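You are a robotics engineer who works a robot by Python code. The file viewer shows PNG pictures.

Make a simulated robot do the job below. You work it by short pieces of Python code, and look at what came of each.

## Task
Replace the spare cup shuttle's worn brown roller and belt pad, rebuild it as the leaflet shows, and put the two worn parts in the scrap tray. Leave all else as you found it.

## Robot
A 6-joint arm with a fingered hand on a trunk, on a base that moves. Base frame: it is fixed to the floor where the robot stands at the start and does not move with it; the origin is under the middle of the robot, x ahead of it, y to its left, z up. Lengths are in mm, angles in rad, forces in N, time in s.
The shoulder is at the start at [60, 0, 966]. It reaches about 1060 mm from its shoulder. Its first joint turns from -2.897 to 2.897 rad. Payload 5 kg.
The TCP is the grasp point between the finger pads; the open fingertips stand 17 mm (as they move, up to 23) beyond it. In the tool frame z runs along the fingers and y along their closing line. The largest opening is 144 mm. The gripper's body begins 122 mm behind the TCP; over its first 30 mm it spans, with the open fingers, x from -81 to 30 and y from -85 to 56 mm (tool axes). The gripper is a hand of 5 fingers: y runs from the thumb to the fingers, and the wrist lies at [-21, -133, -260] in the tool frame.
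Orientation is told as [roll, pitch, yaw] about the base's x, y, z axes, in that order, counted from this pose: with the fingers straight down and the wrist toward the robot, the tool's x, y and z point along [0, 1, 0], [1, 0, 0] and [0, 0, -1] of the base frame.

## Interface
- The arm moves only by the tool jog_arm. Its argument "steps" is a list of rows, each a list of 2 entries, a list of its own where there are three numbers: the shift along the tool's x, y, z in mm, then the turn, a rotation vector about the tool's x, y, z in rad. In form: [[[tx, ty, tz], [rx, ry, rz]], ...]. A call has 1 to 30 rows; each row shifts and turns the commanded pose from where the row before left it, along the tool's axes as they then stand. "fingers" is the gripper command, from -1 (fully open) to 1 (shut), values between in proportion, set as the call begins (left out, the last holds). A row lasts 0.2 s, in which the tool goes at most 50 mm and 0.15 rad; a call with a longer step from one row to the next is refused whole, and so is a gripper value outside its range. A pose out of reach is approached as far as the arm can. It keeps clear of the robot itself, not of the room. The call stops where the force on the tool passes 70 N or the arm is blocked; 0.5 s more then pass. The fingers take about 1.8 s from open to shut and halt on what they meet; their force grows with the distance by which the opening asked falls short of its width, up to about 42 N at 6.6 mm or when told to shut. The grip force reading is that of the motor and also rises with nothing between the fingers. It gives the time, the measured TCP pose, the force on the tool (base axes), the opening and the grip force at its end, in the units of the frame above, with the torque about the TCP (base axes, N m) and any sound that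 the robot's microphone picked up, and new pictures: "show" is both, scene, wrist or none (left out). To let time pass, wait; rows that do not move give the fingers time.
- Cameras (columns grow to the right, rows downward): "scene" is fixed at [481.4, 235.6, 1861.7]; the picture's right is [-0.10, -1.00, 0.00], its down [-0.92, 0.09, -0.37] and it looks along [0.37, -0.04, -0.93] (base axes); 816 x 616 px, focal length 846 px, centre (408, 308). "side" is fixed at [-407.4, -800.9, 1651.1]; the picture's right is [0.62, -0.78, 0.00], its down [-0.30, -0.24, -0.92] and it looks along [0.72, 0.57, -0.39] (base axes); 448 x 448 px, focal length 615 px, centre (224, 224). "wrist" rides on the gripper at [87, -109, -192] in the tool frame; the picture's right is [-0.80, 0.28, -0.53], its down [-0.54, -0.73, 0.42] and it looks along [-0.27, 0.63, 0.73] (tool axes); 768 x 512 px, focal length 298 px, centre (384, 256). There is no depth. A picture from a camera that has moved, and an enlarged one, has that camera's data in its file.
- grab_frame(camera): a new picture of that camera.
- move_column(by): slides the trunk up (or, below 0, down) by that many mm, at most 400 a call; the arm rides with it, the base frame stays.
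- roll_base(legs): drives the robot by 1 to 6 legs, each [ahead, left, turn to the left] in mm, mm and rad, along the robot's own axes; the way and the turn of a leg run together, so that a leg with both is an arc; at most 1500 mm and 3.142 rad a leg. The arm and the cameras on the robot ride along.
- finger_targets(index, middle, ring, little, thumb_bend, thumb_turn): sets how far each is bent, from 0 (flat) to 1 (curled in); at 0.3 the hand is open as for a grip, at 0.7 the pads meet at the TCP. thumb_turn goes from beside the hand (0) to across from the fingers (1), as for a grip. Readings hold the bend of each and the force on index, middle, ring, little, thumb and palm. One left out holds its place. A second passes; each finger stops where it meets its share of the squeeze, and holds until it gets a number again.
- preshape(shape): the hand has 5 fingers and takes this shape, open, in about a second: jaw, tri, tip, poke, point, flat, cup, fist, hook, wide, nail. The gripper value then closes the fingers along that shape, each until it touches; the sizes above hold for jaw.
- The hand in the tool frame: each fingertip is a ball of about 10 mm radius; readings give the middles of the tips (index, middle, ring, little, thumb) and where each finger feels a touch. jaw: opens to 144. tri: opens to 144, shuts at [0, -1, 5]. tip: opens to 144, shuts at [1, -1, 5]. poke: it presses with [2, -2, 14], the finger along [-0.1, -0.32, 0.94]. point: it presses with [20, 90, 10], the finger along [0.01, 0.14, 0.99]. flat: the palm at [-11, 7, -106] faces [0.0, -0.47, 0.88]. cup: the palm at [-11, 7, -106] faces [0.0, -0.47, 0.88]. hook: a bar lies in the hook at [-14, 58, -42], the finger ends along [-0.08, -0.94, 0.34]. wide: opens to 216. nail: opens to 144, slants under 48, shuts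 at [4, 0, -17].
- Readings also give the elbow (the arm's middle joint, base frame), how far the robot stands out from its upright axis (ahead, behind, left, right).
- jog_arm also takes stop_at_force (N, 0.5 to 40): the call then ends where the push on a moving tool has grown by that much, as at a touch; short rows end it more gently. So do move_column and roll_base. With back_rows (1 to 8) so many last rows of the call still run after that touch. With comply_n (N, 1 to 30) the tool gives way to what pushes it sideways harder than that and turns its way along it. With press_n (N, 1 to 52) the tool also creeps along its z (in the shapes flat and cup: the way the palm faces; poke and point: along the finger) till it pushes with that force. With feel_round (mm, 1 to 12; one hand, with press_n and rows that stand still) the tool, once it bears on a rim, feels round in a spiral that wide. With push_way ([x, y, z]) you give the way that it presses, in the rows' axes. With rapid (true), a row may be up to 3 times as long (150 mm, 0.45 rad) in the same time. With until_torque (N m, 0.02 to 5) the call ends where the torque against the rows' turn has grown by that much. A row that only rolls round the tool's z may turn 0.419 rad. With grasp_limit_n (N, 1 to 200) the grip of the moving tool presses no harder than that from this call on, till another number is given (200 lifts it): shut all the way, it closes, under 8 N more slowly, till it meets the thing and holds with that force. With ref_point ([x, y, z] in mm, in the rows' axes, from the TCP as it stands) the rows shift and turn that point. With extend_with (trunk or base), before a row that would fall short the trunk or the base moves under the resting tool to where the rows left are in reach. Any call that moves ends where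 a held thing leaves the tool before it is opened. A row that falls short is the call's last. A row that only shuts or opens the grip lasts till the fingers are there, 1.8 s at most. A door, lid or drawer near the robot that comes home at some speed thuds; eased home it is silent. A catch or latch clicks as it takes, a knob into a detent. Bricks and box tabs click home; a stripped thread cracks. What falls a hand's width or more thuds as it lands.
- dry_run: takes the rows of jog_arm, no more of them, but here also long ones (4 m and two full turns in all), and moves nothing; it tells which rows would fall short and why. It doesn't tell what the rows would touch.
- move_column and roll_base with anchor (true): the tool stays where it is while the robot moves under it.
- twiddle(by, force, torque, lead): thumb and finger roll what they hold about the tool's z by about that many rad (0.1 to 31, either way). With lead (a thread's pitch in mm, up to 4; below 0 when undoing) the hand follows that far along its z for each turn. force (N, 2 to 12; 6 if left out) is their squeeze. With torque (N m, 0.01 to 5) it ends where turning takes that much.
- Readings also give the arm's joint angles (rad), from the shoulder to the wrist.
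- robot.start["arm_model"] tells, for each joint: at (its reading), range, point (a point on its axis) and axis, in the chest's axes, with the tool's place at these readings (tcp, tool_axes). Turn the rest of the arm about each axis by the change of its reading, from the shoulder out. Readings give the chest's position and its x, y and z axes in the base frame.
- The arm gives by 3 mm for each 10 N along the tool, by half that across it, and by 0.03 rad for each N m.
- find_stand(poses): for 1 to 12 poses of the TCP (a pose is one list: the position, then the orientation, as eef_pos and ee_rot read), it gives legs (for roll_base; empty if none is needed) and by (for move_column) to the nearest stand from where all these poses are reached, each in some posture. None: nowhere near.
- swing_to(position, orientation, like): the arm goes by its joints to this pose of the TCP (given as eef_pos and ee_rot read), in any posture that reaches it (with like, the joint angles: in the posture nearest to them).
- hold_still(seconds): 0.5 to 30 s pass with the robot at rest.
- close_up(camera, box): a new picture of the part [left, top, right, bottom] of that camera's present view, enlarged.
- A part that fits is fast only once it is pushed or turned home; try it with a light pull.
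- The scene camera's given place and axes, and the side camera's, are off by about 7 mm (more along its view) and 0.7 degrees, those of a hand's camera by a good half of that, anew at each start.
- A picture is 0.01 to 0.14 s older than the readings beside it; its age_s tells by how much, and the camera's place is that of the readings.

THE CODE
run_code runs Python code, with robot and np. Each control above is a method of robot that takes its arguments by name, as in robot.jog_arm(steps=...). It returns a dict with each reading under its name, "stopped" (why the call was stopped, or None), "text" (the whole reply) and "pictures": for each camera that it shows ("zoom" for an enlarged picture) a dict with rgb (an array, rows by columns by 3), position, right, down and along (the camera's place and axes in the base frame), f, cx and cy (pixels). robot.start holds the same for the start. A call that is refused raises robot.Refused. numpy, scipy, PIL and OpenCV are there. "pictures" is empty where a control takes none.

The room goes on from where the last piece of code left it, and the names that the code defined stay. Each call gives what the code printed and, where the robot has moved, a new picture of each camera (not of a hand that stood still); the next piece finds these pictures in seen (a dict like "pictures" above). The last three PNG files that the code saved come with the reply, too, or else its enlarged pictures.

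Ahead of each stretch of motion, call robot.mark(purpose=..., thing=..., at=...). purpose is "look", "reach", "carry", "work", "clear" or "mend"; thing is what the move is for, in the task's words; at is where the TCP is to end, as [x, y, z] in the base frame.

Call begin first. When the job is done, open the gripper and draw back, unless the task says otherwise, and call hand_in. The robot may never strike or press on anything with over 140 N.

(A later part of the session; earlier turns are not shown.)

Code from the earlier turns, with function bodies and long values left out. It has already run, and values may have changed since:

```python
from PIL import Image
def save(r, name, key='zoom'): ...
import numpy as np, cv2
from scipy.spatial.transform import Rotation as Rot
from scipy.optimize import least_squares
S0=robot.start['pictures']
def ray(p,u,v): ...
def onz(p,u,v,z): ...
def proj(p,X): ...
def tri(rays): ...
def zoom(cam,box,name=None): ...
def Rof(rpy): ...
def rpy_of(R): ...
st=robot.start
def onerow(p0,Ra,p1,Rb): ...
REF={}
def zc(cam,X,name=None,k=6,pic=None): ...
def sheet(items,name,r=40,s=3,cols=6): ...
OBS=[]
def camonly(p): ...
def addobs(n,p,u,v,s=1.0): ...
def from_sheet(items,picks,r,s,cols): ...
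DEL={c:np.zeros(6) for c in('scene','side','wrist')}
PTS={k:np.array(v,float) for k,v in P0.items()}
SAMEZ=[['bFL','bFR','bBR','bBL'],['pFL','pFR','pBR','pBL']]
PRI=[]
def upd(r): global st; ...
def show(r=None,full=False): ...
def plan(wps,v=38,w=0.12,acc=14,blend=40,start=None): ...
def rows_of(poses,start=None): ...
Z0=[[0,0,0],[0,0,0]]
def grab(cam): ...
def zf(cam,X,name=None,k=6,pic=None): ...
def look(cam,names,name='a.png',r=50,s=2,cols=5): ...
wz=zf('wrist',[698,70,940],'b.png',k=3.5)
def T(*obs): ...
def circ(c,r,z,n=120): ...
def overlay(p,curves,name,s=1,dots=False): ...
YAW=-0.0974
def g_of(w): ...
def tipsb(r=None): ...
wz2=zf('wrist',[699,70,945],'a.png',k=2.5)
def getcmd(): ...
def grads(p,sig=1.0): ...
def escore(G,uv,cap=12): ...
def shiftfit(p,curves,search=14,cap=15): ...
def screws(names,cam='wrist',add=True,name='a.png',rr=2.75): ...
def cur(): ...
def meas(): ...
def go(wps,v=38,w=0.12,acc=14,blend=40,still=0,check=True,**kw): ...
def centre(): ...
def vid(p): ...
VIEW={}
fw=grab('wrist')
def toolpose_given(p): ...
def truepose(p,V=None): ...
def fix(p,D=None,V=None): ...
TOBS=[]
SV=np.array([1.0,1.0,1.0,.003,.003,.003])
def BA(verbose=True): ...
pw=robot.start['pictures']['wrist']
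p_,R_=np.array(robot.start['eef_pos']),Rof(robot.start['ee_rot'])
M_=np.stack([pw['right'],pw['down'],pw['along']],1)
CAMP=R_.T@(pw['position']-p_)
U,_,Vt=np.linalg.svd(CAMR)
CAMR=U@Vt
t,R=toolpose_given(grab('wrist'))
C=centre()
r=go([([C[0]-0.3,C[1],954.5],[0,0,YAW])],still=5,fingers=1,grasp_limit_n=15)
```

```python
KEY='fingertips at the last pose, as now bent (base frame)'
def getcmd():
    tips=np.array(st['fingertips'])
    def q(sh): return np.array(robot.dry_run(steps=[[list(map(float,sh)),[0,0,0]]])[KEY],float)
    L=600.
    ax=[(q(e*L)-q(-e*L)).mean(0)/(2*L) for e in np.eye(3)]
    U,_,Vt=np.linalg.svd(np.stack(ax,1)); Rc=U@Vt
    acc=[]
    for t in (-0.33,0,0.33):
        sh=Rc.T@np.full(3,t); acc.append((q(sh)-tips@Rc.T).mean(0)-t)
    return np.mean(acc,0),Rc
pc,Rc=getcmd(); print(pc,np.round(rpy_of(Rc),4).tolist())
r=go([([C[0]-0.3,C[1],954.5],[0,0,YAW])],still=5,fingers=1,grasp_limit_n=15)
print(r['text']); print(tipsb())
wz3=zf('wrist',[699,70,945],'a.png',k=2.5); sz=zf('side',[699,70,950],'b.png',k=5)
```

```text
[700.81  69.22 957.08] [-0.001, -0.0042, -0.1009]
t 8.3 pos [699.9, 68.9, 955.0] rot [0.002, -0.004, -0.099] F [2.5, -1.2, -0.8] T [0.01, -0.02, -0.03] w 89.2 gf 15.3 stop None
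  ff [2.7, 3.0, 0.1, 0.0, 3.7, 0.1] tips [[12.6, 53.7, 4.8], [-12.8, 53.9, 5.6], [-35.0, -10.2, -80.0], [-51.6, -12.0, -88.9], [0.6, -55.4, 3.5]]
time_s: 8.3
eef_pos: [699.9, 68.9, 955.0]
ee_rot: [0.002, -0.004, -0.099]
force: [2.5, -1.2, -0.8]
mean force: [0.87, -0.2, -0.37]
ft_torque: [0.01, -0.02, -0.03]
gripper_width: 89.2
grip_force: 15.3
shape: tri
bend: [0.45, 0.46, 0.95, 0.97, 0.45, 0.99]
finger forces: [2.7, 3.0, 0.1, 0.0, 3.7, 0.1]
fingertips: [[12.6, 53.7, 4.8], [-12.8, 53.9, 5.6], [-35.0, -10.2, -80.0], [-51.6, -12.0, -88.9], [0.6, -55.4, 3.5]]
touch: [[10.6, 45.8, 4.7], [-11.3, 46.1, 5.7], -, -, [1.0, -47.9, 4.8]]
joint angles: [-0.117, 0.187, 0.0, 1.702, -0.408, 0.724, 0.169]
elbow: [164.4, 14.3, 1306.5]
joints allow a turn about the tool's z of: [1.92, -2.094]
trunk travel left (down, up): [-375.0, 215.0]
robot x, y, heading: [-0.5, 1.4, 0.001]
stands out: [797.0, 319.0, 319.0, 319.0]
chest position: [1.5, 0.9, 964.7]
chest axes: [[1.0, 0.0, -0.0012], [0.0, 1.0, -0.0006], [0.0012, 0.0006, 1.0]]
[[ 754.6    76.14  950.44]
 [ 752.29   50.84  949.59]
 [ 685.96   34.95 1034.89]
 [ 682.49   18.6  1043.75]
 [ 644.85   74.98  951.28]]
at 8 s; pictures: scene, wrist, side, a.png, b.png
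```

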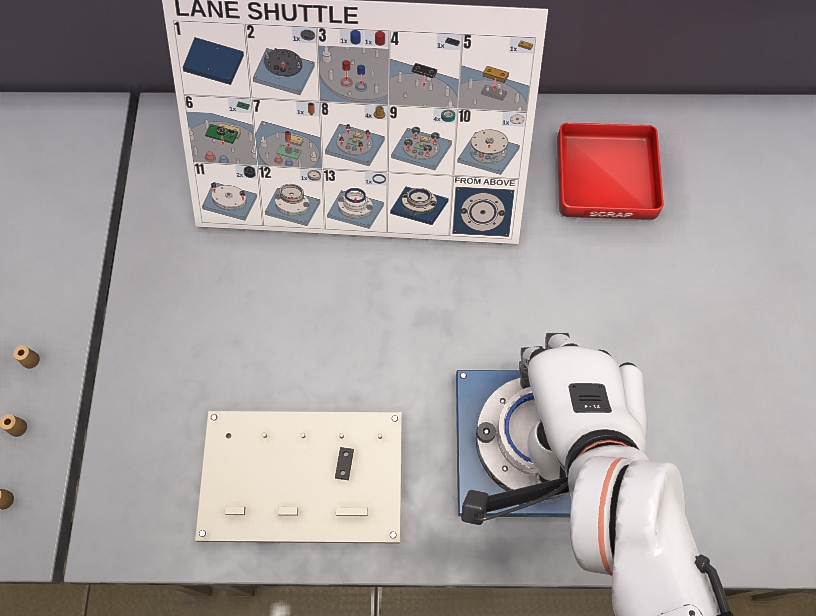

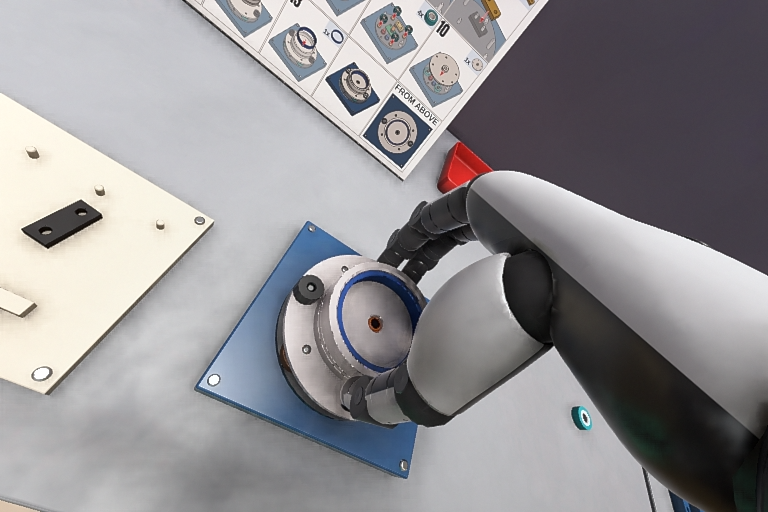

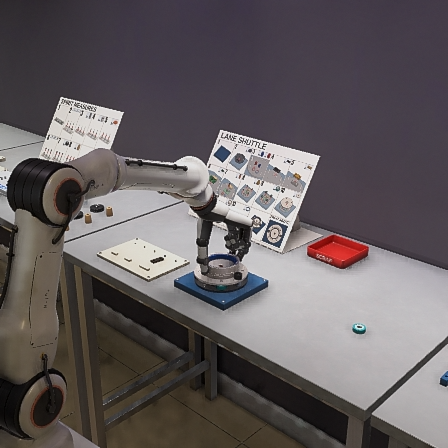

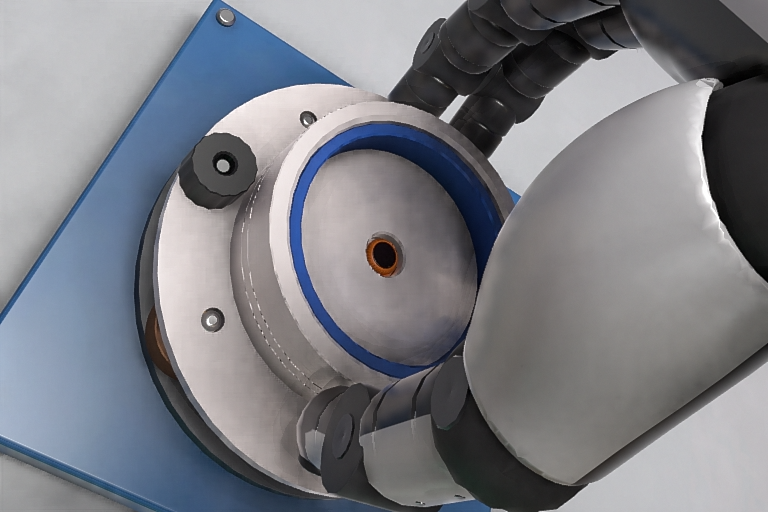

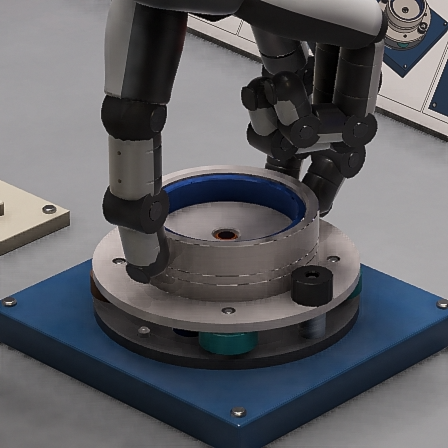

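```python
def screws(names,cam='wrist',add=True,name='a.png',rr=2.87,search=22,thr=0.6):
    f=grab(cam); items=[]; out=[]
    for n in names:
        uv0=proj(fix(f),PTS[n])
        if not(8<uv0[0]<760 and 8<uv0[1]<504): continue
        z=zf(cam,PTS[n],pic=f); d,s=shiftfit(z,[circ(PTS[n],rr,PTS[n][2],30)],search)
        uv=proj(fix(z),PTS[n])+d; items.append((n+' %.2f'%s,z,uv)); print(' ',n,d,round(s,2))
        if s>thr:
            out.append((n,z,uv))
            if add: addobs(n,z,*uv,0.7)
    if name: sheet(items,name,50,2,min(5,len(items)))
    return out
o=screws(['bFL','bBL','bFR','pFR','pBR'])
v_hold=camonly(o[0][1])
def pri_hold(P,D,V):
    t,R=truepose(v_hold,V); c=np.mean([P[k] for k in('bFL','bFR','bBR','bBL')],0); c=c.copy(); c[2]=950
    x=R.T@(c-t); return [(x[0]+0.7)/0.8,(x[1]+0.2)/0.4]
PRI.append(pri_hold); BA(); print(centre(),truepose(v_hold)[0])
HOLD_GRIP=dict(cmd=getcmd(),true=truepose(v_hold),st=st)
robot.mark(purpose='carry',thing='cup holder',at=[690,-125,910])
r=upd(robot.jog_arm(steps=[Z0,[[0,0,-1.5],[0,0,0]],[[0,0,-2],[0,0,0]],[[0,0,-2.5],[0,0,0]]],fingers=1,grasp_limit_n=30)); show(r); print(r['text'])
sz=zf('side',[699,70,950],'b.png',k=5)
```

```text
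bFL [ 7.12 -4.48] 0.83
  bBL [1.06 0.48] 0.62
  bFR [ 1.19 -6.83] 0.67
  pFR [20.16 -3.13] 0.77
  pBR [4.92 1.01] 0.73
scene [ 3.14 -3.08 -1.19] [ 0.35 -0.39 -0.43] +- [2.98 3.32 3.22]
side [ 1.29  0.65 -3.44] [0.09 0.39 0.08] +- [3.24 3.16 4.71]
wrist [-0.92  0.34 -1.09] [0.12 0.02 0.29] +- [1.6  1.27 2.01]
bFL [631.67 157.52 904.61] +- [0.67 0.93 2.83]
bFR [615.62  -5.61 904.62] +- [0.72 0.99 2.83]
bBR [768.72 -20.69 904.61] +- [0.83 1.07 2.83]
bBL [784.57 142.43 904.6 ] +- [0.82 0.99 2.83]
pFL [630.75 453.25 893.78] +- [1.01 1.36 2.87]
pFR [609.85 240.72 893.77] +- [0.73 1.01 2.87]
pBR [743.01 227.74 893.78] +- [0.81 1.03 2.87]
pBL [763.69 440.01 893.77] +- [1.14 1.39 2.88]
rol [ 729.78 -309.3   893.47] +- [1.21 1.66 2.91]
view (352.7, 435.5, 1291.5) [ 0.13 -0.09 -0.29] [0.0004, -0.0015, -0.0016]
view (587.3, 168.0, 1223.1) [ 0.36 -0.86 -0.01] [0.0005, -0.0004, 0.0003]
view (599.9, 166.4, 1146.1) [-0.5   0.24  0.52] [0.0015, 0.0012, -0.0009]
view (601.5, 165.5, 1149.9) [-0.1   0.97 -0.29] [-0.001, -0.0011, 0.0009]
rms 0.41985988174334293 worst [('pFR', 'scene', 10, [1.2, -0.6]), ('pBR', 'scene', 13, [-0.5, -1.2]), ('bBL', 'scene', 6, [-0.5, 1.1]), ('bFL', 'side', 1, [-0.9, 0.2])]
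[700.14  68.42 904.61] [700.39  69.02 955.33]
t 9.5 pos [698.4, 68.0, 957.3] rot [0.002, -0.004, -0.099] F [2.2, 0.1, -8.4] T [0.02, -0.07, -0.01] w 82.9 gf 30.1 stop None
  ff [16.2, 15.2, 0.1, 0.0, 28.4, 0.1] tips [[12.0, 53.0, 6.2], [-12.5, 51.7, 6.2], [-36.0, -7.4, -93.5], [-52.1, -8.3, -100.8], [1.4, -55.2, 4.4]]
time_s: 9.5
eef_pos: [698.4, 68.0, 957.3]
ee_rot: [0.002, -0.004, -0.099]
force: [2.2, 0.1, -8.4]
ft_torque: [0.02, -0.07, -0.01]
gripper_width: 82.9
grip_force: 30.1
shape: tri
bend: [0.46, 0.46, 1.0, 1.0, 0.48, 0.99]
finger forces: [16.2, 15.2, 0.1, 0.0, 28.4, 0.1]
fingertips: [[12.0, 53.0, 6.2], [-12.5, 51.7, 6.2], [-36.0, -7.4, -93.5], [-52.1, -8.3, -100.8], [1.4, -55.2, 4.4]]
touch: [[11.2, 46.0, 5.9], [-11.3, 46.2, 6.0], -, -, [1.0, -46.3, 4.3]]
joint angles: [-0.117, 0.182, 0.0, 1.7, -0.408, 0.733, 0.164]
elbow: [166.6, 11.5, 1305.9]
joints allow a turn about the tool's z of: [1.92, -2.094]
trunk travel left (down, up): [-375.0, 215.0]
robot x, y, heading: [-0.5, 1.4, 0.001]
stands out: [796.0, 319.0, 319.0, 319.0]
chest position: [3.2, 1.2, 966.3]
chest axes: [[1.0, 0.0, -0.0017], [0.0, 1.0, -0.0006], [0.0017, 0.0006, 1.0]]
at 9 s; pictures: scene, wrist, side, a.png, b.png
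```

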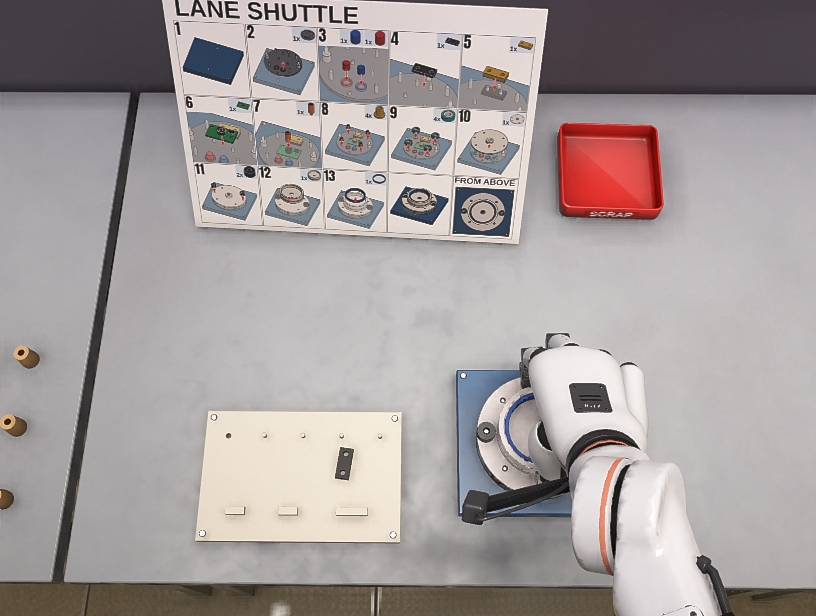

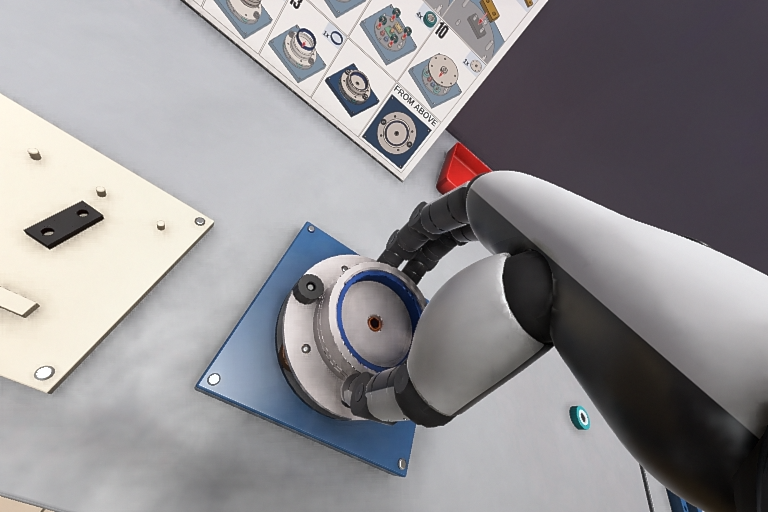

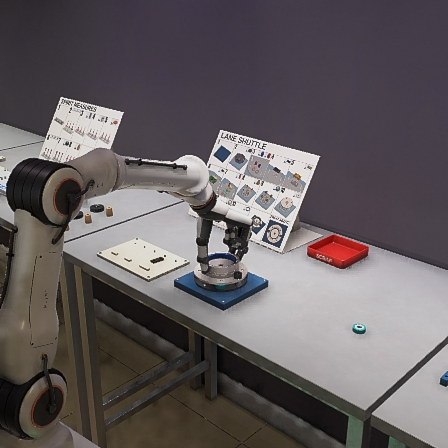

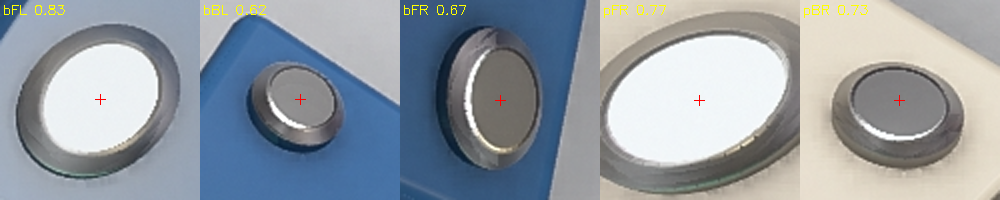

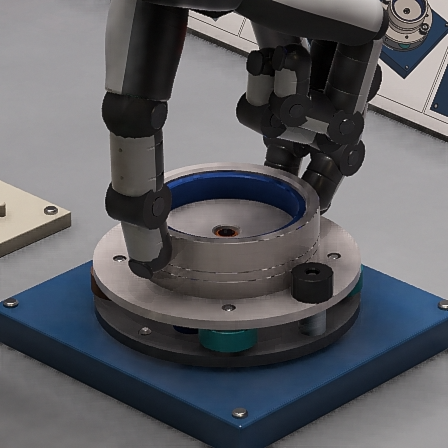

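```python
def samezoom(ref,cam):
    f0=S0[cam]; k=ref['f']/f0['f']; H,W=ref['rgb'].shape[:2]
    l=f0['cx']-ref['cx']/k; t=f0['cy']-ref['cy']/k
    z=zoom(cam,[l,t,l+W/k,t+H/k]); z['cam']=cam; return z
z=samezoom(REF['sh_side'],'side'); print(z['cx'],z['cy'],REF['sh_side']['cx'],REF['sh_side']['cy'])
def side2(a,b,name,box=None,s=2):
    ims=[np.asarray(x['rgb']).astype(np.uint8) for x in (a,b)]
    if box: ims=[i[box[1]:box[3],box[0]:box[2]] for i in ims]
    ims=[cv2.resize(((i/255.)**0.7*255).astype(np.uint8),None,fx=s,fy=s,interpolation=cv2.INTER_CUBIC) for i in ims]
    Image.fromarray(np.vstack(ims)).save(name)
side2(REF['sh_side'],z,'a.png',[30,200,420,390],3)
```

```text
237.5 -50.4 237.5 -50.4
at 9 s; pictures: a.png
```

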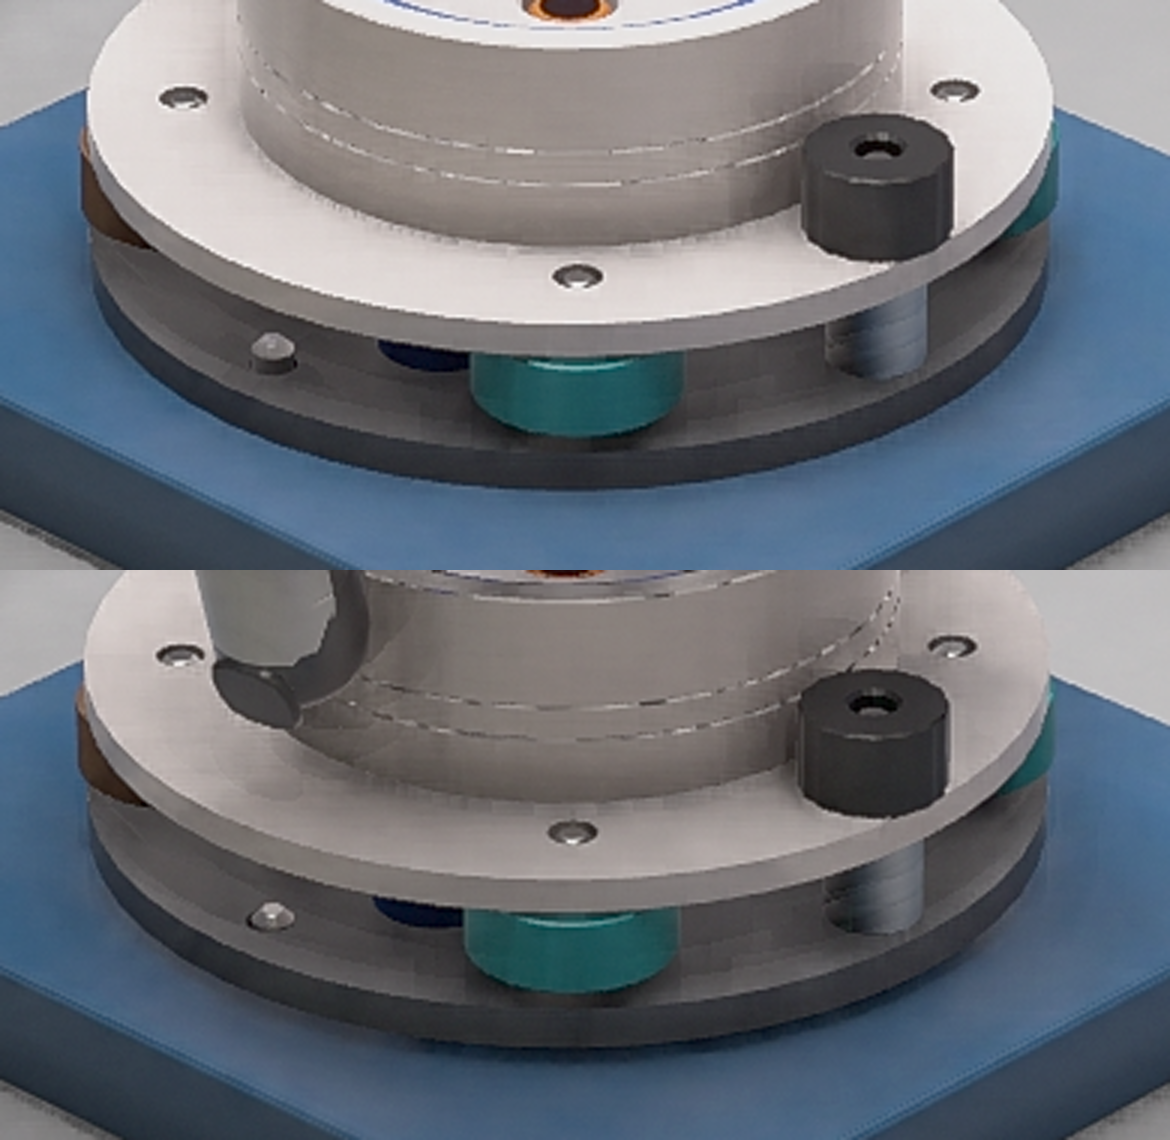

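```python
r=upd(robot.hold_still(seconds=0.5)); show(r)
robot.mark(purpose='mend',thing='cup shuttle',at=[699.5,69,953.5])
r=upd(robot.jog_arm(steps=[[[0,0,2],[0,0,0]],[[0,0,1.5],[0,0,0]],Z0,Z0])); show(r); print(r['mean force'])
z1=samezoom(REF['sh_side'],'side')
r=upd(robot.jog_arm(steps=[[[0,0,2],[0,0,0]],[[0,0,2],[0,0,0]],Z0,Z0])); show(r); print(r['mean force'])
z2=samezoom(REF['sh_side'],'side')
ims=[np.asarray(x['rgb']).astype(np.uint8)[260:380,30:420] for x in (REF['sh_side'],z1,z2)]
Image.fromarray(np.vstack([cv2.resize(((i/255.)**0.7*255).astype(np.uint8),None,fx=3,fy=3,interpolation=cv2.INTER_CUBIC) for i in ims])).save('a.png')
```

```text
t 10.0 pos [699.5, 68.6, 957.9] rot [0.0, -0.005, -0.099] F [1.2, -0.6, -7.6] T [-0.04, -0.07, 0.0] w 82.8 gf 30.6 stop None
  ff [15.1, 14.7, 0.1, 0.1, 28.6, 0.1] tips [[12.0, 53.0, 6.2], [-12.5, 51.7, 6.2], [-36.0, -7.4, -93.5], [-52.1, -8.3, -100.8], [1.4, -55.2, 4.4]]
t 10.9 pos [699.7, 68.3, 954.8] rot [0.0, -0.003, -0.099] F [-0.2, -2.3, -6.8] T [0.03, 0.03, 0.03] w 83.0 gf 30.3 stop None
  ff [14.7, 15.0, 0.0, 0.0, 28.6, 0.0] tips [[12.0, 53.0, 6.2], [-12.5, 51.7, 6.2], [-36.0, -7.4, -93.5], [-52.1, -8.3, -100.8], [1.4, -55.2, 4.4]]
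[0.38, -0.77, -6.03]
t 11.8 pos [699.7, 68.4, 954.5] rot [-0.001, -0.005, -0.099] F [0.9, -3.0, 1.2] T [0.0, 0.01, 0.01] w 82.8 gf 30.3 stop None
  ff [15.3, 15.5, 0.0, 0.0, 28.8, 0.0] tips [[12.0, 53.0, 6.2], [-12.5, 52.9, 5.1], [-36.0, -7.4, -93.5], [-52.1, -8.3, -100.8], [1.4, -55.2, 4.4]]
[1.55, -2.19, 0.43]
at 12 s; pictures: scene, wrist, side, a.png
```

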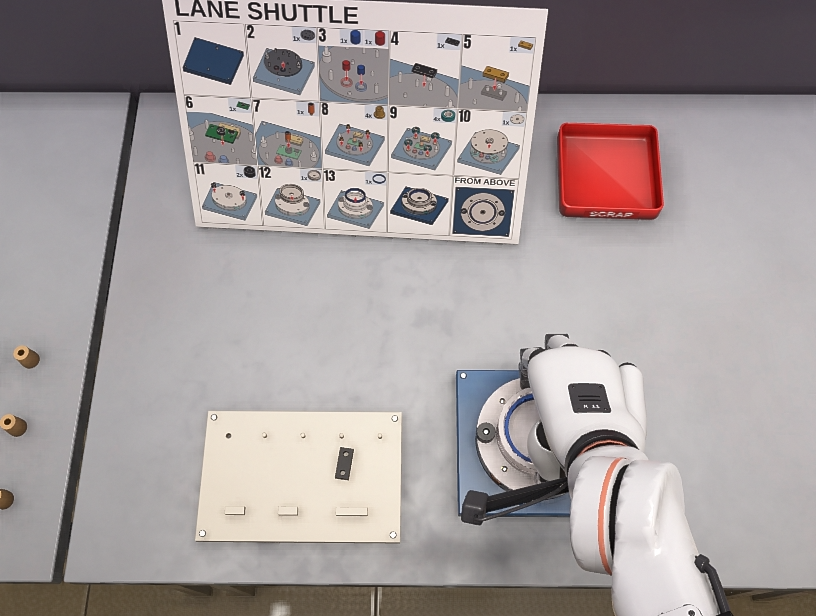

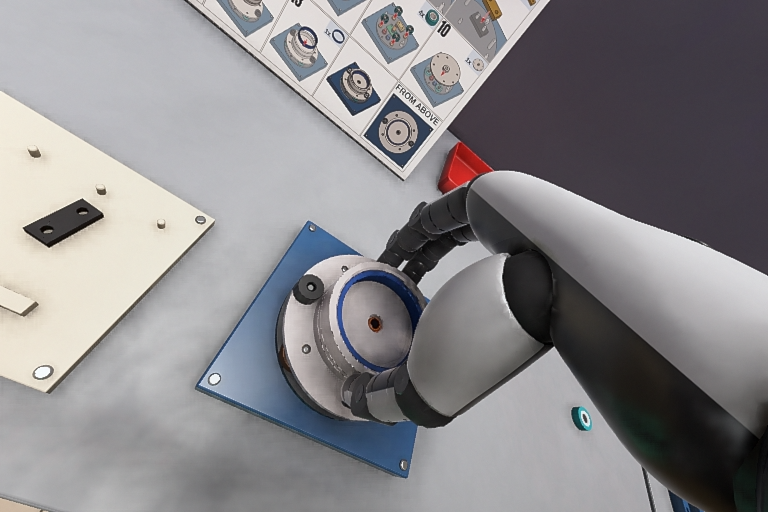

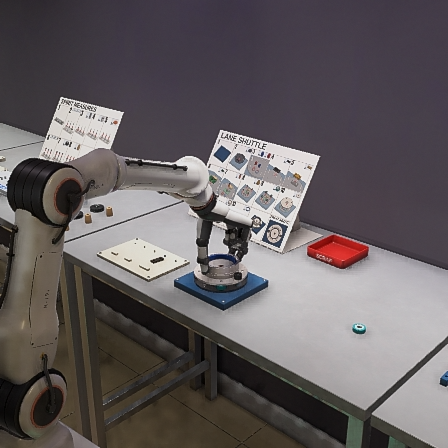

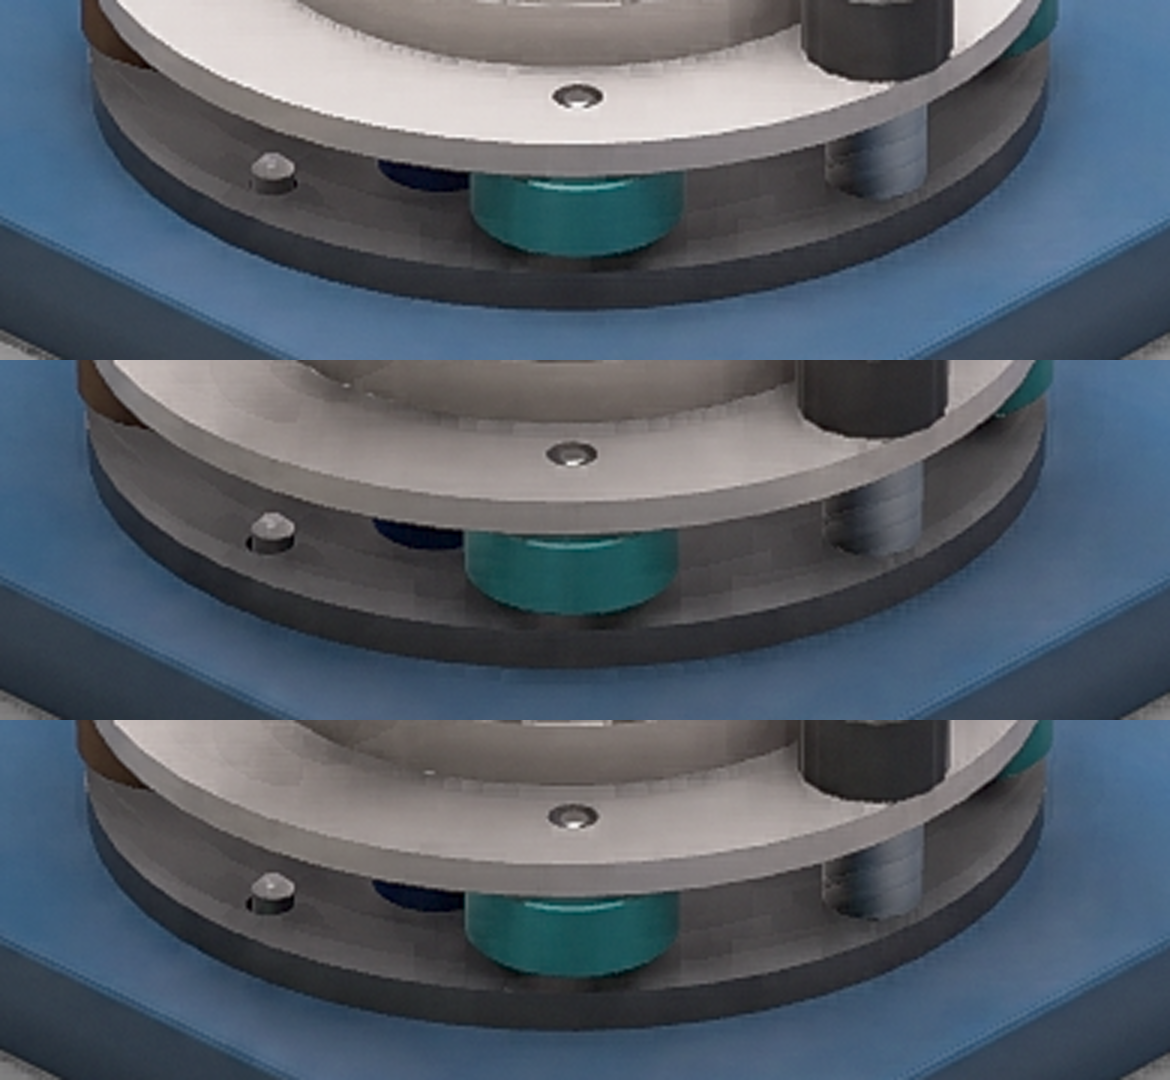

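```python
sz=zf('side',[660,72,950],k=6)
tb=tipsb()
def sph(p,X,r,n=60):
    o=fix(p)['position']; d=(X-o)/np.linalg.norm(X-o); a=np.cross(d,[0,0,1]); a/=np.linalg.norm(a); b=np.cross(d,a); t=np.linspace(0,2*np.pi,n)
    return X+r*(np.outer(np.cos(t),a)+np.outer(np.sin(t),b))
overlay(sz,[sph(sz,tb[4],8),tb[4],sph(sz,tb[1],8),circ(centre(),68.5,927.5)],'b.png',s=2,dots=True)
C=centre(); EX=np.array([np.cos(YAW),np.sin(YAW),0]); EY=np.array([-np.sin(YAW),np.cos(YAW),0])
def loc(a,b,z): 
    q=centre()+a*EX+b*EY; q[2]=z; return q
KL=loc(0,59,940.5); KR=loc(0,-59,940.5); print(KL,KR)
robot.mark(purpose='clear',thing='cup holder',at=[700,69,985])
r=upd(robot.jog_arm(steps=[[[0,0,-2],[0,0,0]],Z0],fingers=g_of(116))); show(r)
robot.mark(purpose='reach',thing='left knob',at=[KL[0],KL[1],945])
r=go([([C[0],C[1],990],[0,0,YAW]),([KL[0],KL[1],995],[0,0,YAW])],v=25,acc=10,blend=20)
r=upd(robot.preshape(shape='tip')); show(r)
r=go([([KL[0],KL[1],968],[0,0,YAW])],v=8,acc=4,fingers=g_of(36),still=1)
print(tipsb())
wz4=zf('wrist',KL+[0,0,10],'a.png',k=4); sz=zf('side',KL+[0,0,20],'c.png',k=6)
```

```text
[705.88 127.14 940.5 ] [694.4   9.7 940.5]
t 12.7 pos [700.8, 68.7, 954.4] rot [0.0, -0.003, -0.099] F [0.4, 0.2, 0.8] T [0.01, 0.01, 0.03] w 93.8 gf 0.0 stop None
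  ff [0.1, 0.1, 0.1, 0.0, 0.0, 0.0] tips [[13.1, 56.2, 5.8], [-11.8, 55.7, 5.9], [-36.0, -7.4, -93.5], [-52.1, -8.3, -100.8], [0.5, -58.9, 4.3]]
t 14.6 pos [704.2, 128.3, 998.6] rot [-0.001, -0.003, -0.099] F [0.2, -1.2, -0.2] T [0.01, 0.0, 0.01] w 117.0 gf 0.1 stop None
  ff [0.0, 0.0, 0.0, 0.0, 0.1, 0.0] tips [[12.5, 68.4, 6.5], [-11.9, 68.0, 5.9], [-34.7, -10.0, -78.0], [-51.6, -12.1, -88.2], [0.8, -70.3, 4.4]]
t 15.4 pos [704.2, 128.0, 998.8] rot [-0.001, -0.003, -0.099] F [0.2, 0.1, 0.7] T [0.03, 0.05, 0.0] w 136.3 gf 0.0 stop None
  ff [0.1, 0.0, 0.0, 0.1, 0.0, 0.0] tips [[1.6, 81.1, 3.8], [-12.2, -5.3, -59.6], [-34.7, -10.0, -78.0], [-51.6, -12.1, -88.2], [0.9, -82.4, 3.4]]
t 18.4 pos [706.3, 129.3, 966.1] rot [-0.001, -0.003, -0.099] F [0.2, -0.3, 0.6] T [0.02, 0.01, -0.02] w 40.5 gf 1.8 stop None
  ff [0.1, 0.1, 0.0, 0.0, 0.0, 0.0] tips [[0.9, 19.9, 3.5], [-11.8, -6.0, -69.0], [-34.5, -10.7, -80.2], [-51.4, -11.7, -89.9], [1.3, -27.5, 2.9]]
[[ 726.2   128.22  962.66]
 [ 698.96  118.24 1035.09]
 [ 692.01   96.13 1046.3 ]
 [ 689.32   79.42 1056.02]
 [ 679.07  133.31  963.12]]
at 18 s; pictures: scene, wrist, side, b.png, a.png, c.png
```

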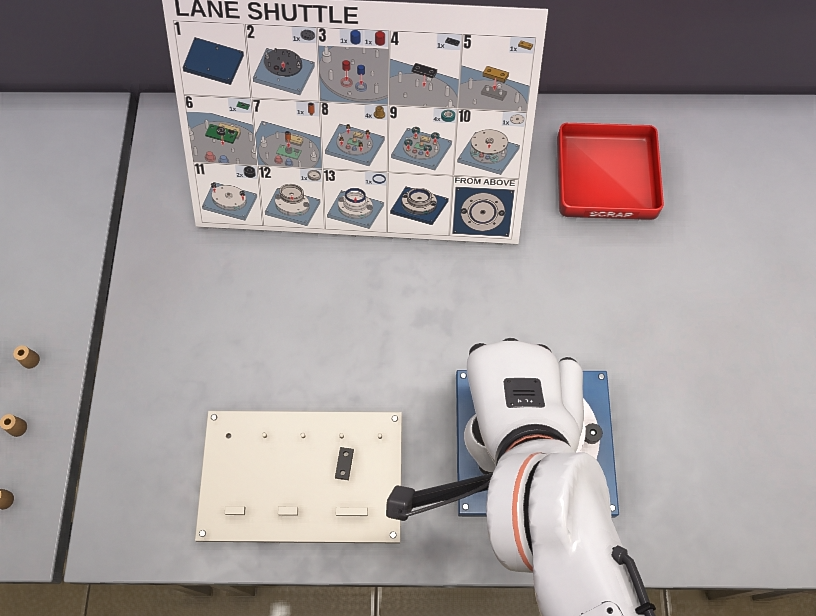

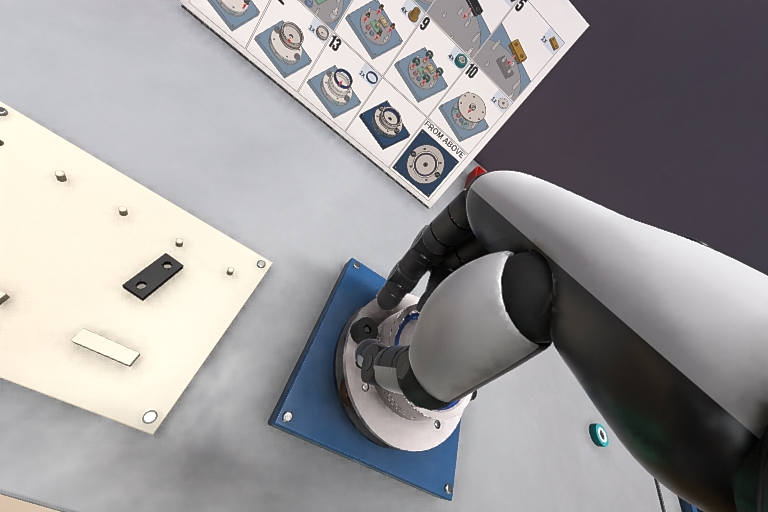

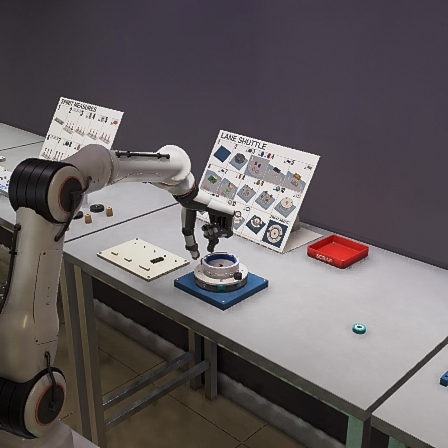

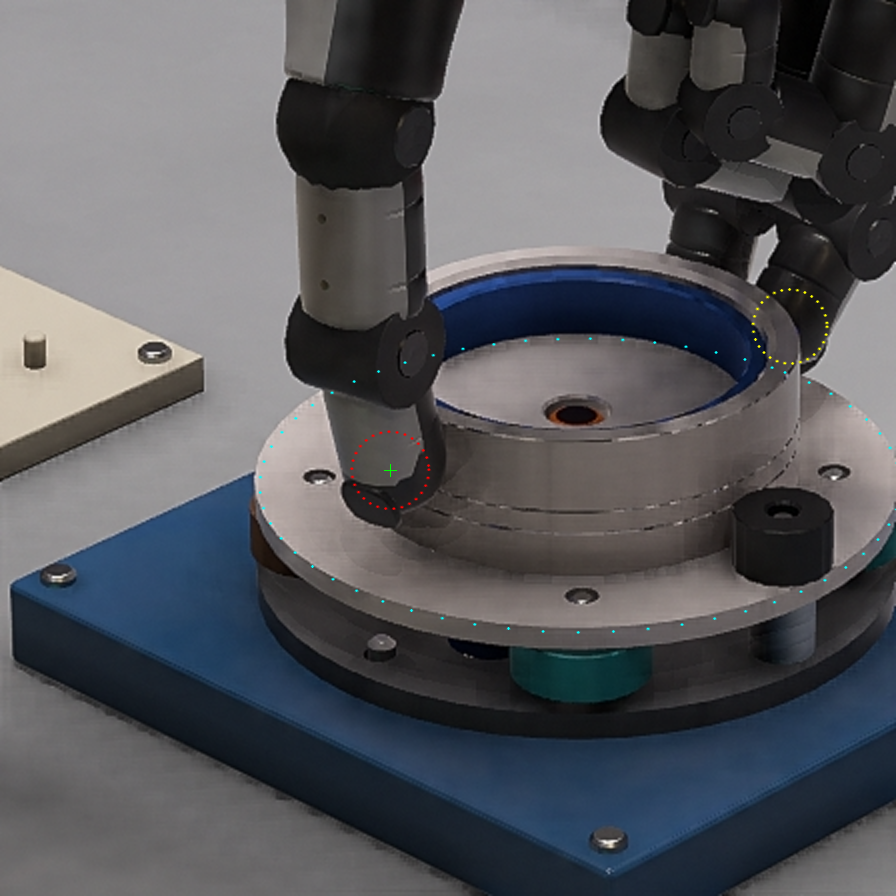

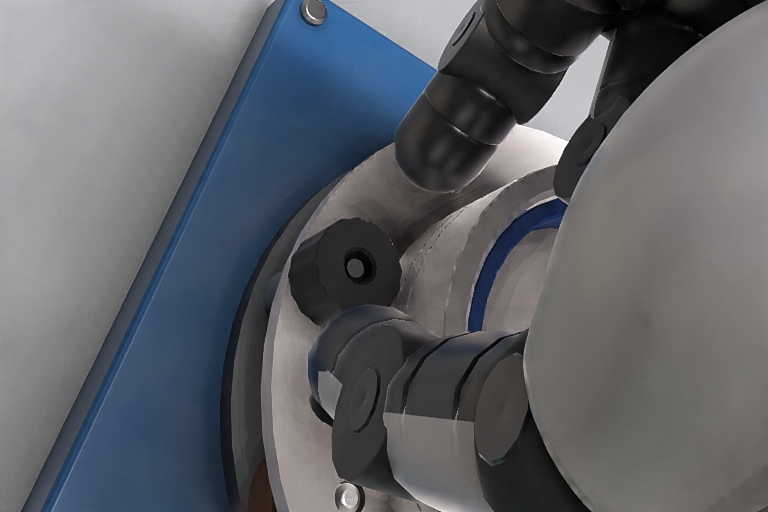

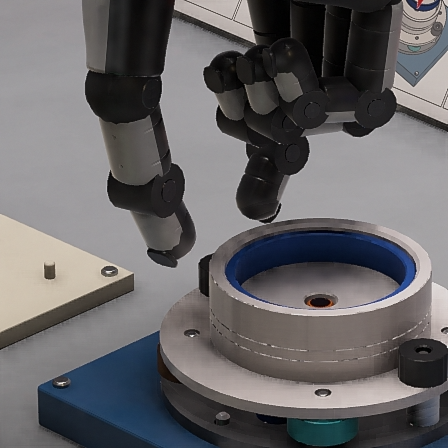

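```python
def getcmd(tips=False):
    def q(sh,rv=(0,0,0)): return np.array(robot.dry_run(steps=[[list(map(float,sh)),list(map(float,rv))]])[KEY],float)
    L=600.
    ax=[(q(e*L)-q(-e*L)).mean(0)/(2*L) for e in np.eye(3)]
    U,_,Vt=np.linalg.svd(np.stack(ax,1)); Rc=U@Vt
    acc=[q([0,0,0],rv).mean(0) for rv in ([0,0,0],[np.pi,0,0],[0,np.pi,0],[0,0,np.pi])]
    pc=np.mean(acc,0)
    if tips: return pc,Rc,np.mean([(q(Rc.T@np.full(3,t))-t-pc)@Rc for t in (-.33,0,.33)],0)
    return pc,Rc
pc,Rc,tp=getcmd(True); print(pc,np.round(rpy_of(Rc),4).tolist()); print(tp)
def pnp(obs,sv=SV*1.5):
    """true tool pose from points seen in one wrist view"""
    k=vid(obs[0][1])
    def res(e):
        V={k:e}; r=[]
        for n,z,uv in obs: r+=list((proj(fix(z,None,V),PTS[n] if isinstance(n,str) else n)-uv)/0.7)
        return np.concatenate([r,e/sv])
    s=least_squares(res,np.zeros(6),x_scale=[1,1,1,.002,.002,.002]); VIEW[k]=s.x
    t,R=truepose(obs[0][1]); print('true',t,np.round(rpy_of(R),4).tolist(),'corr',s.x[:3],'rms',np.sqrt((s.fun[:-6]**2).mean()).round(2)); return t,R
o=screws(['bFL','bBL','bFR','pFR','pBR'],name='b.png'); BA(False); t,R=pnp(o)
wz4=zf('wrist',KL+[0,0,10],k=4)
tb=t+tp@R.T
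overlay(wz4,[circ(loc(0,59,0),10.3,940.5),circ(loc(0,59,0),10.3,927.5),sph(wz4,tb[0],8),sph(wz4,tb[4],9)],'a.png',s=1.5,dots=True)
sz=zf('side',KL+[0,0,20],k=6)
overlay(sz,[circ(loc(0,-59,0),10.3,940.5),circ(loc(0,-59,0),10.3,927.5),sph(sz,tb[0],8),sph(sz,tb[4],9)],'c.png',s=2,dots=True)
```

```text
[706.05 127.8  967.  ] [-0.0002, -0.0, -0.0977]
[[  0.82  19.97   4.33]
 [-12.11  -5.9  -68.66]
 [-34.96 -10.02 -79.66]
 [-51.11 -10.78 -88.66]
 [  0.81 -27.93   3.33]]
  bFL [2.48 0.17] 0.87
  bBL [ 3.48 -0.58] 0.67
  bFR [5.23 0.59] 0.71
  pFR [-0.    0.71] 0.68
  pBR [0.71 1.92] 0.79
true [706.82 128.96 966.82] [0.0013, 0.0006, -0.0989] corr [-0.04 -0.07 -0.44] rms 0.84
at 18 s; pictures: scene, wrist, side, b.png, a.png, c.png
```

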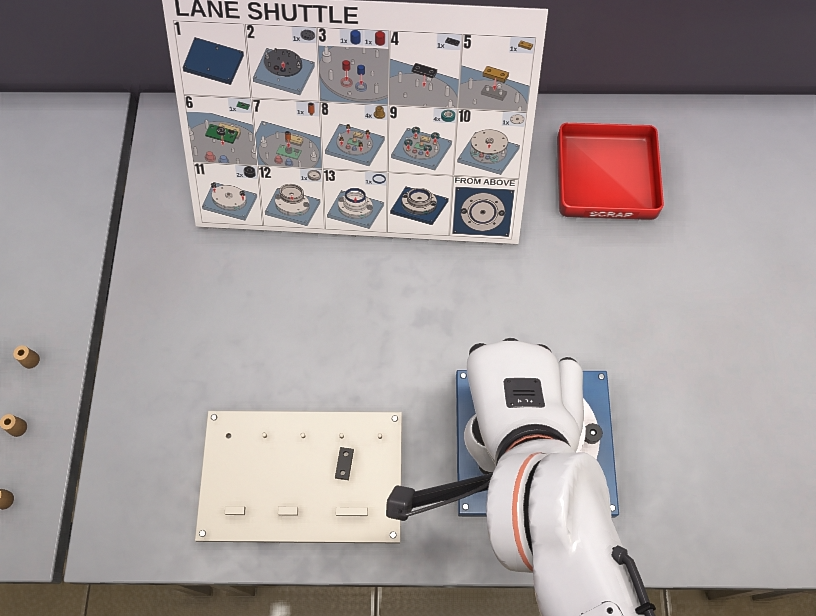

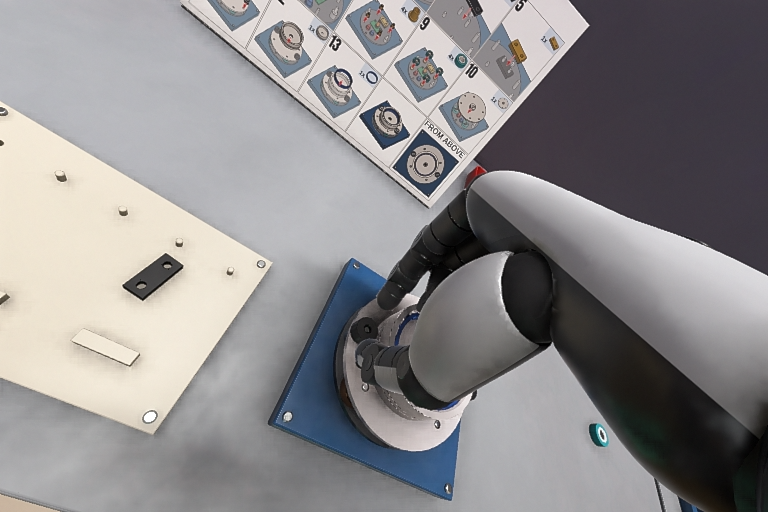

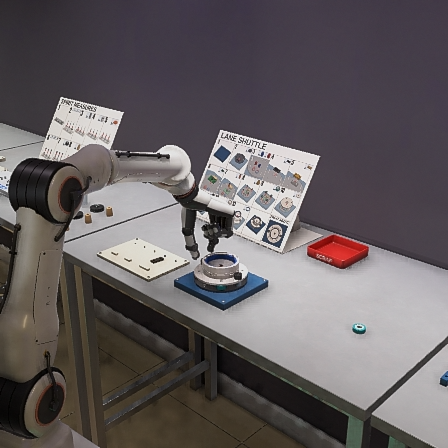

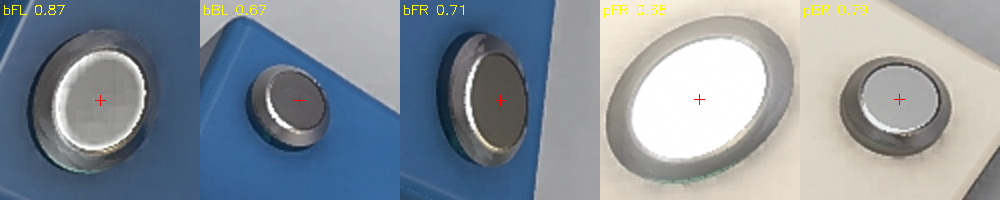

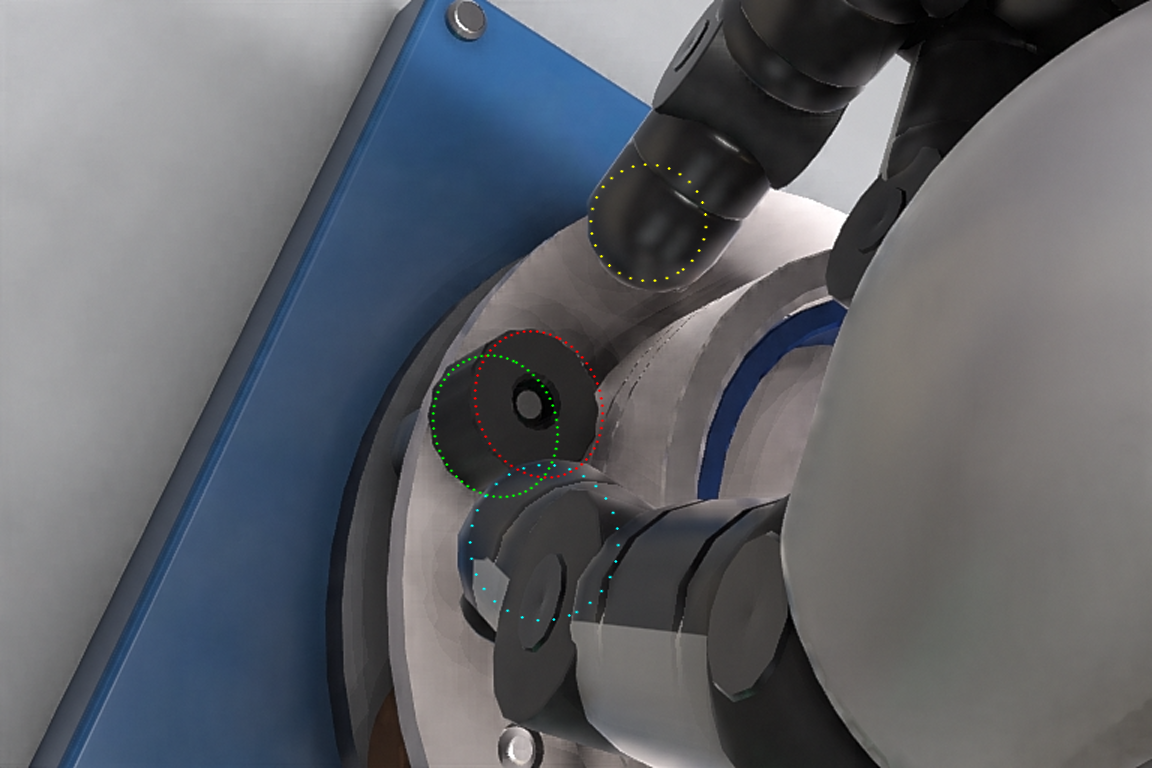

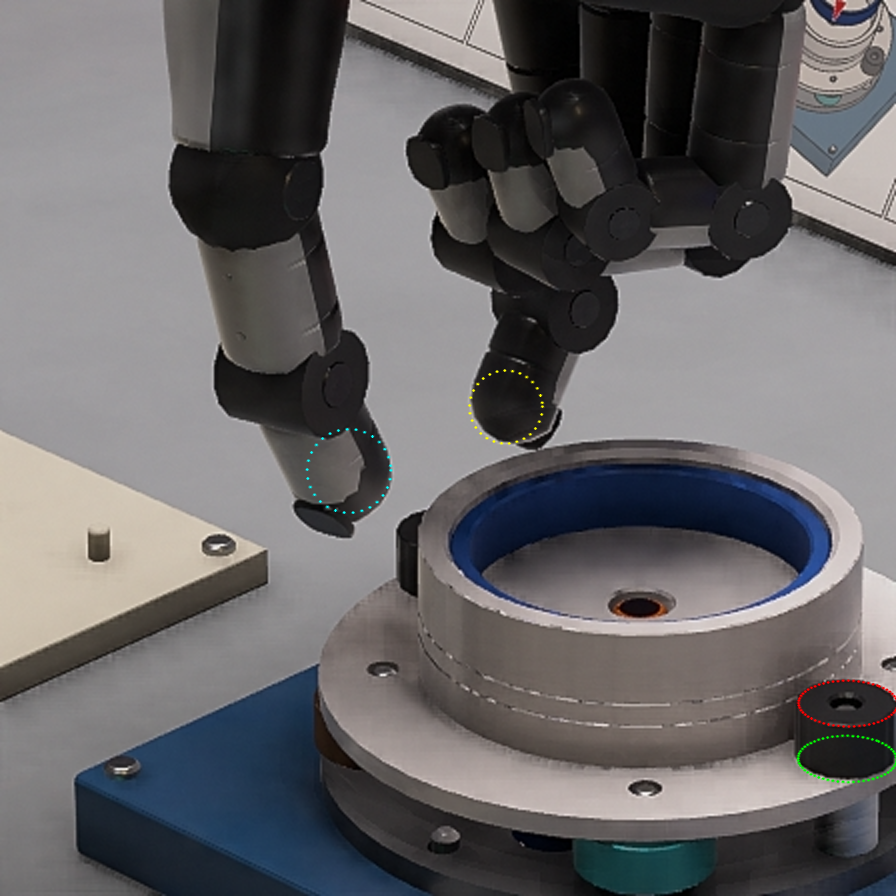

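```python
KL=loc(0,59.2,940.5)
tgt=KL+2.3*EX-0.8*EY-np.array([0.5,0.7,0]); 
r=go([([tgt[0],tgt[1],960],[0,0,YAW]),([tgt[0],tgt[1],938],[0,0,YAW])],v=4,acc=3,blend=3,stop_at_force=3)
print(r['text'])
o=screws(['bFL','bBL','bFR','pFR','pBR'],name=None,add=False); t,R=pnp(o); print(getcmd()[0])
wz4=zf('wrist',KL,'a.png',k=5); sz=zf('side',KL+[0,0,10],k=6); overlay(sz,[KL],'c.png',s=2)
```

```text
t 20.7 pos [707.9, 126.1, 944.6] rot [-0.001, -0.005, -0.099] F [0.4, -0.5, 0.5] T [0.0, -0.02, -0.03] w 35.1 gf 0.1 stop stopped in row 9: the force on the tool changed by as much as was asked; the commanded pose now lies on the row's line, as far along as the tool got
  ff [1.2, 0.0, 0.1, 0.0, 0.0, 0.0] tips [[-0.1, 28.3, 6.2], [-12.3, -4.3, -67.0], [-34.9, -9.4, -79.1], [-50.5, -11.6, -88.1], [-0.2, -29.3, 3.5]]
time_s: 20.7
eef_pos: [707.9, 126.1, 944.6]
ee_rot: [-0.001, -0.005, -0.099]
force: [0.4, -0.5, 0.5]
ft_torque: [0.0, -0.02, -0.03]
gripper_width: 35.1
grip_force: 0.1
shape: tip
bend: [0.59, 0.93, 0.95, 0.96, 0.6, 1.0]
finger forces: [1.2, 0.0, 0.1, 0.0, 0.0, 0.0]
fingertips: [[-0.1, 28.3, 6.2], [-12.3, -4.3, -67.0], [-34.9, -9.4, -79.1], [-50.5, -11.6, -88.1], [-0.2, -29.3, 3.5]]
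touch: [[4.0, 31.3, 18.3], -, -, -, -]
joint angles: [-0.225, 0.243, 0.0, 1.656, -0.517, 0.747, 0.33]
elbow: [180.6, 27.0, 1301.8]
joints allow a turn about the tool's z of: [1.745, -2.094]
trunk travel left (down, up): [-375.0, 215.0]
robot x, y, heading: [-0.5, 1.4, 0.001]
stands out: [773.0, 319.0, 319.0, 319.0]
chest position: [0.9, 0.1, 966.2]
chest axes: [[1.0, 0.0, -0.0011], [0.0, 1.0, -0.0007], [0.0011, 0.0007, 1.0]]
stopped in row 9: the force on the tool changed by as much as was asked; the commanded pose now lies on the row's line, as far along as the tool got
  bFL [-5.67  2.73] 0.83
  bBL [-3.18  3.19] 0.73
  bFR [-5.55  0.83] 0.76
  pFR [-2.81  1.49] 0.71
  pBR [-4.43  4.98] 0.76
true [707.95 125.94 944.74] [0.002, -0.0002, -0.0987] corr [ 0.3  -0.31  1.05] rms 0.74
[707.55 125.55 944.  ]
at 21 s; pictures: scene, wrist, side, a.png, c.png
```

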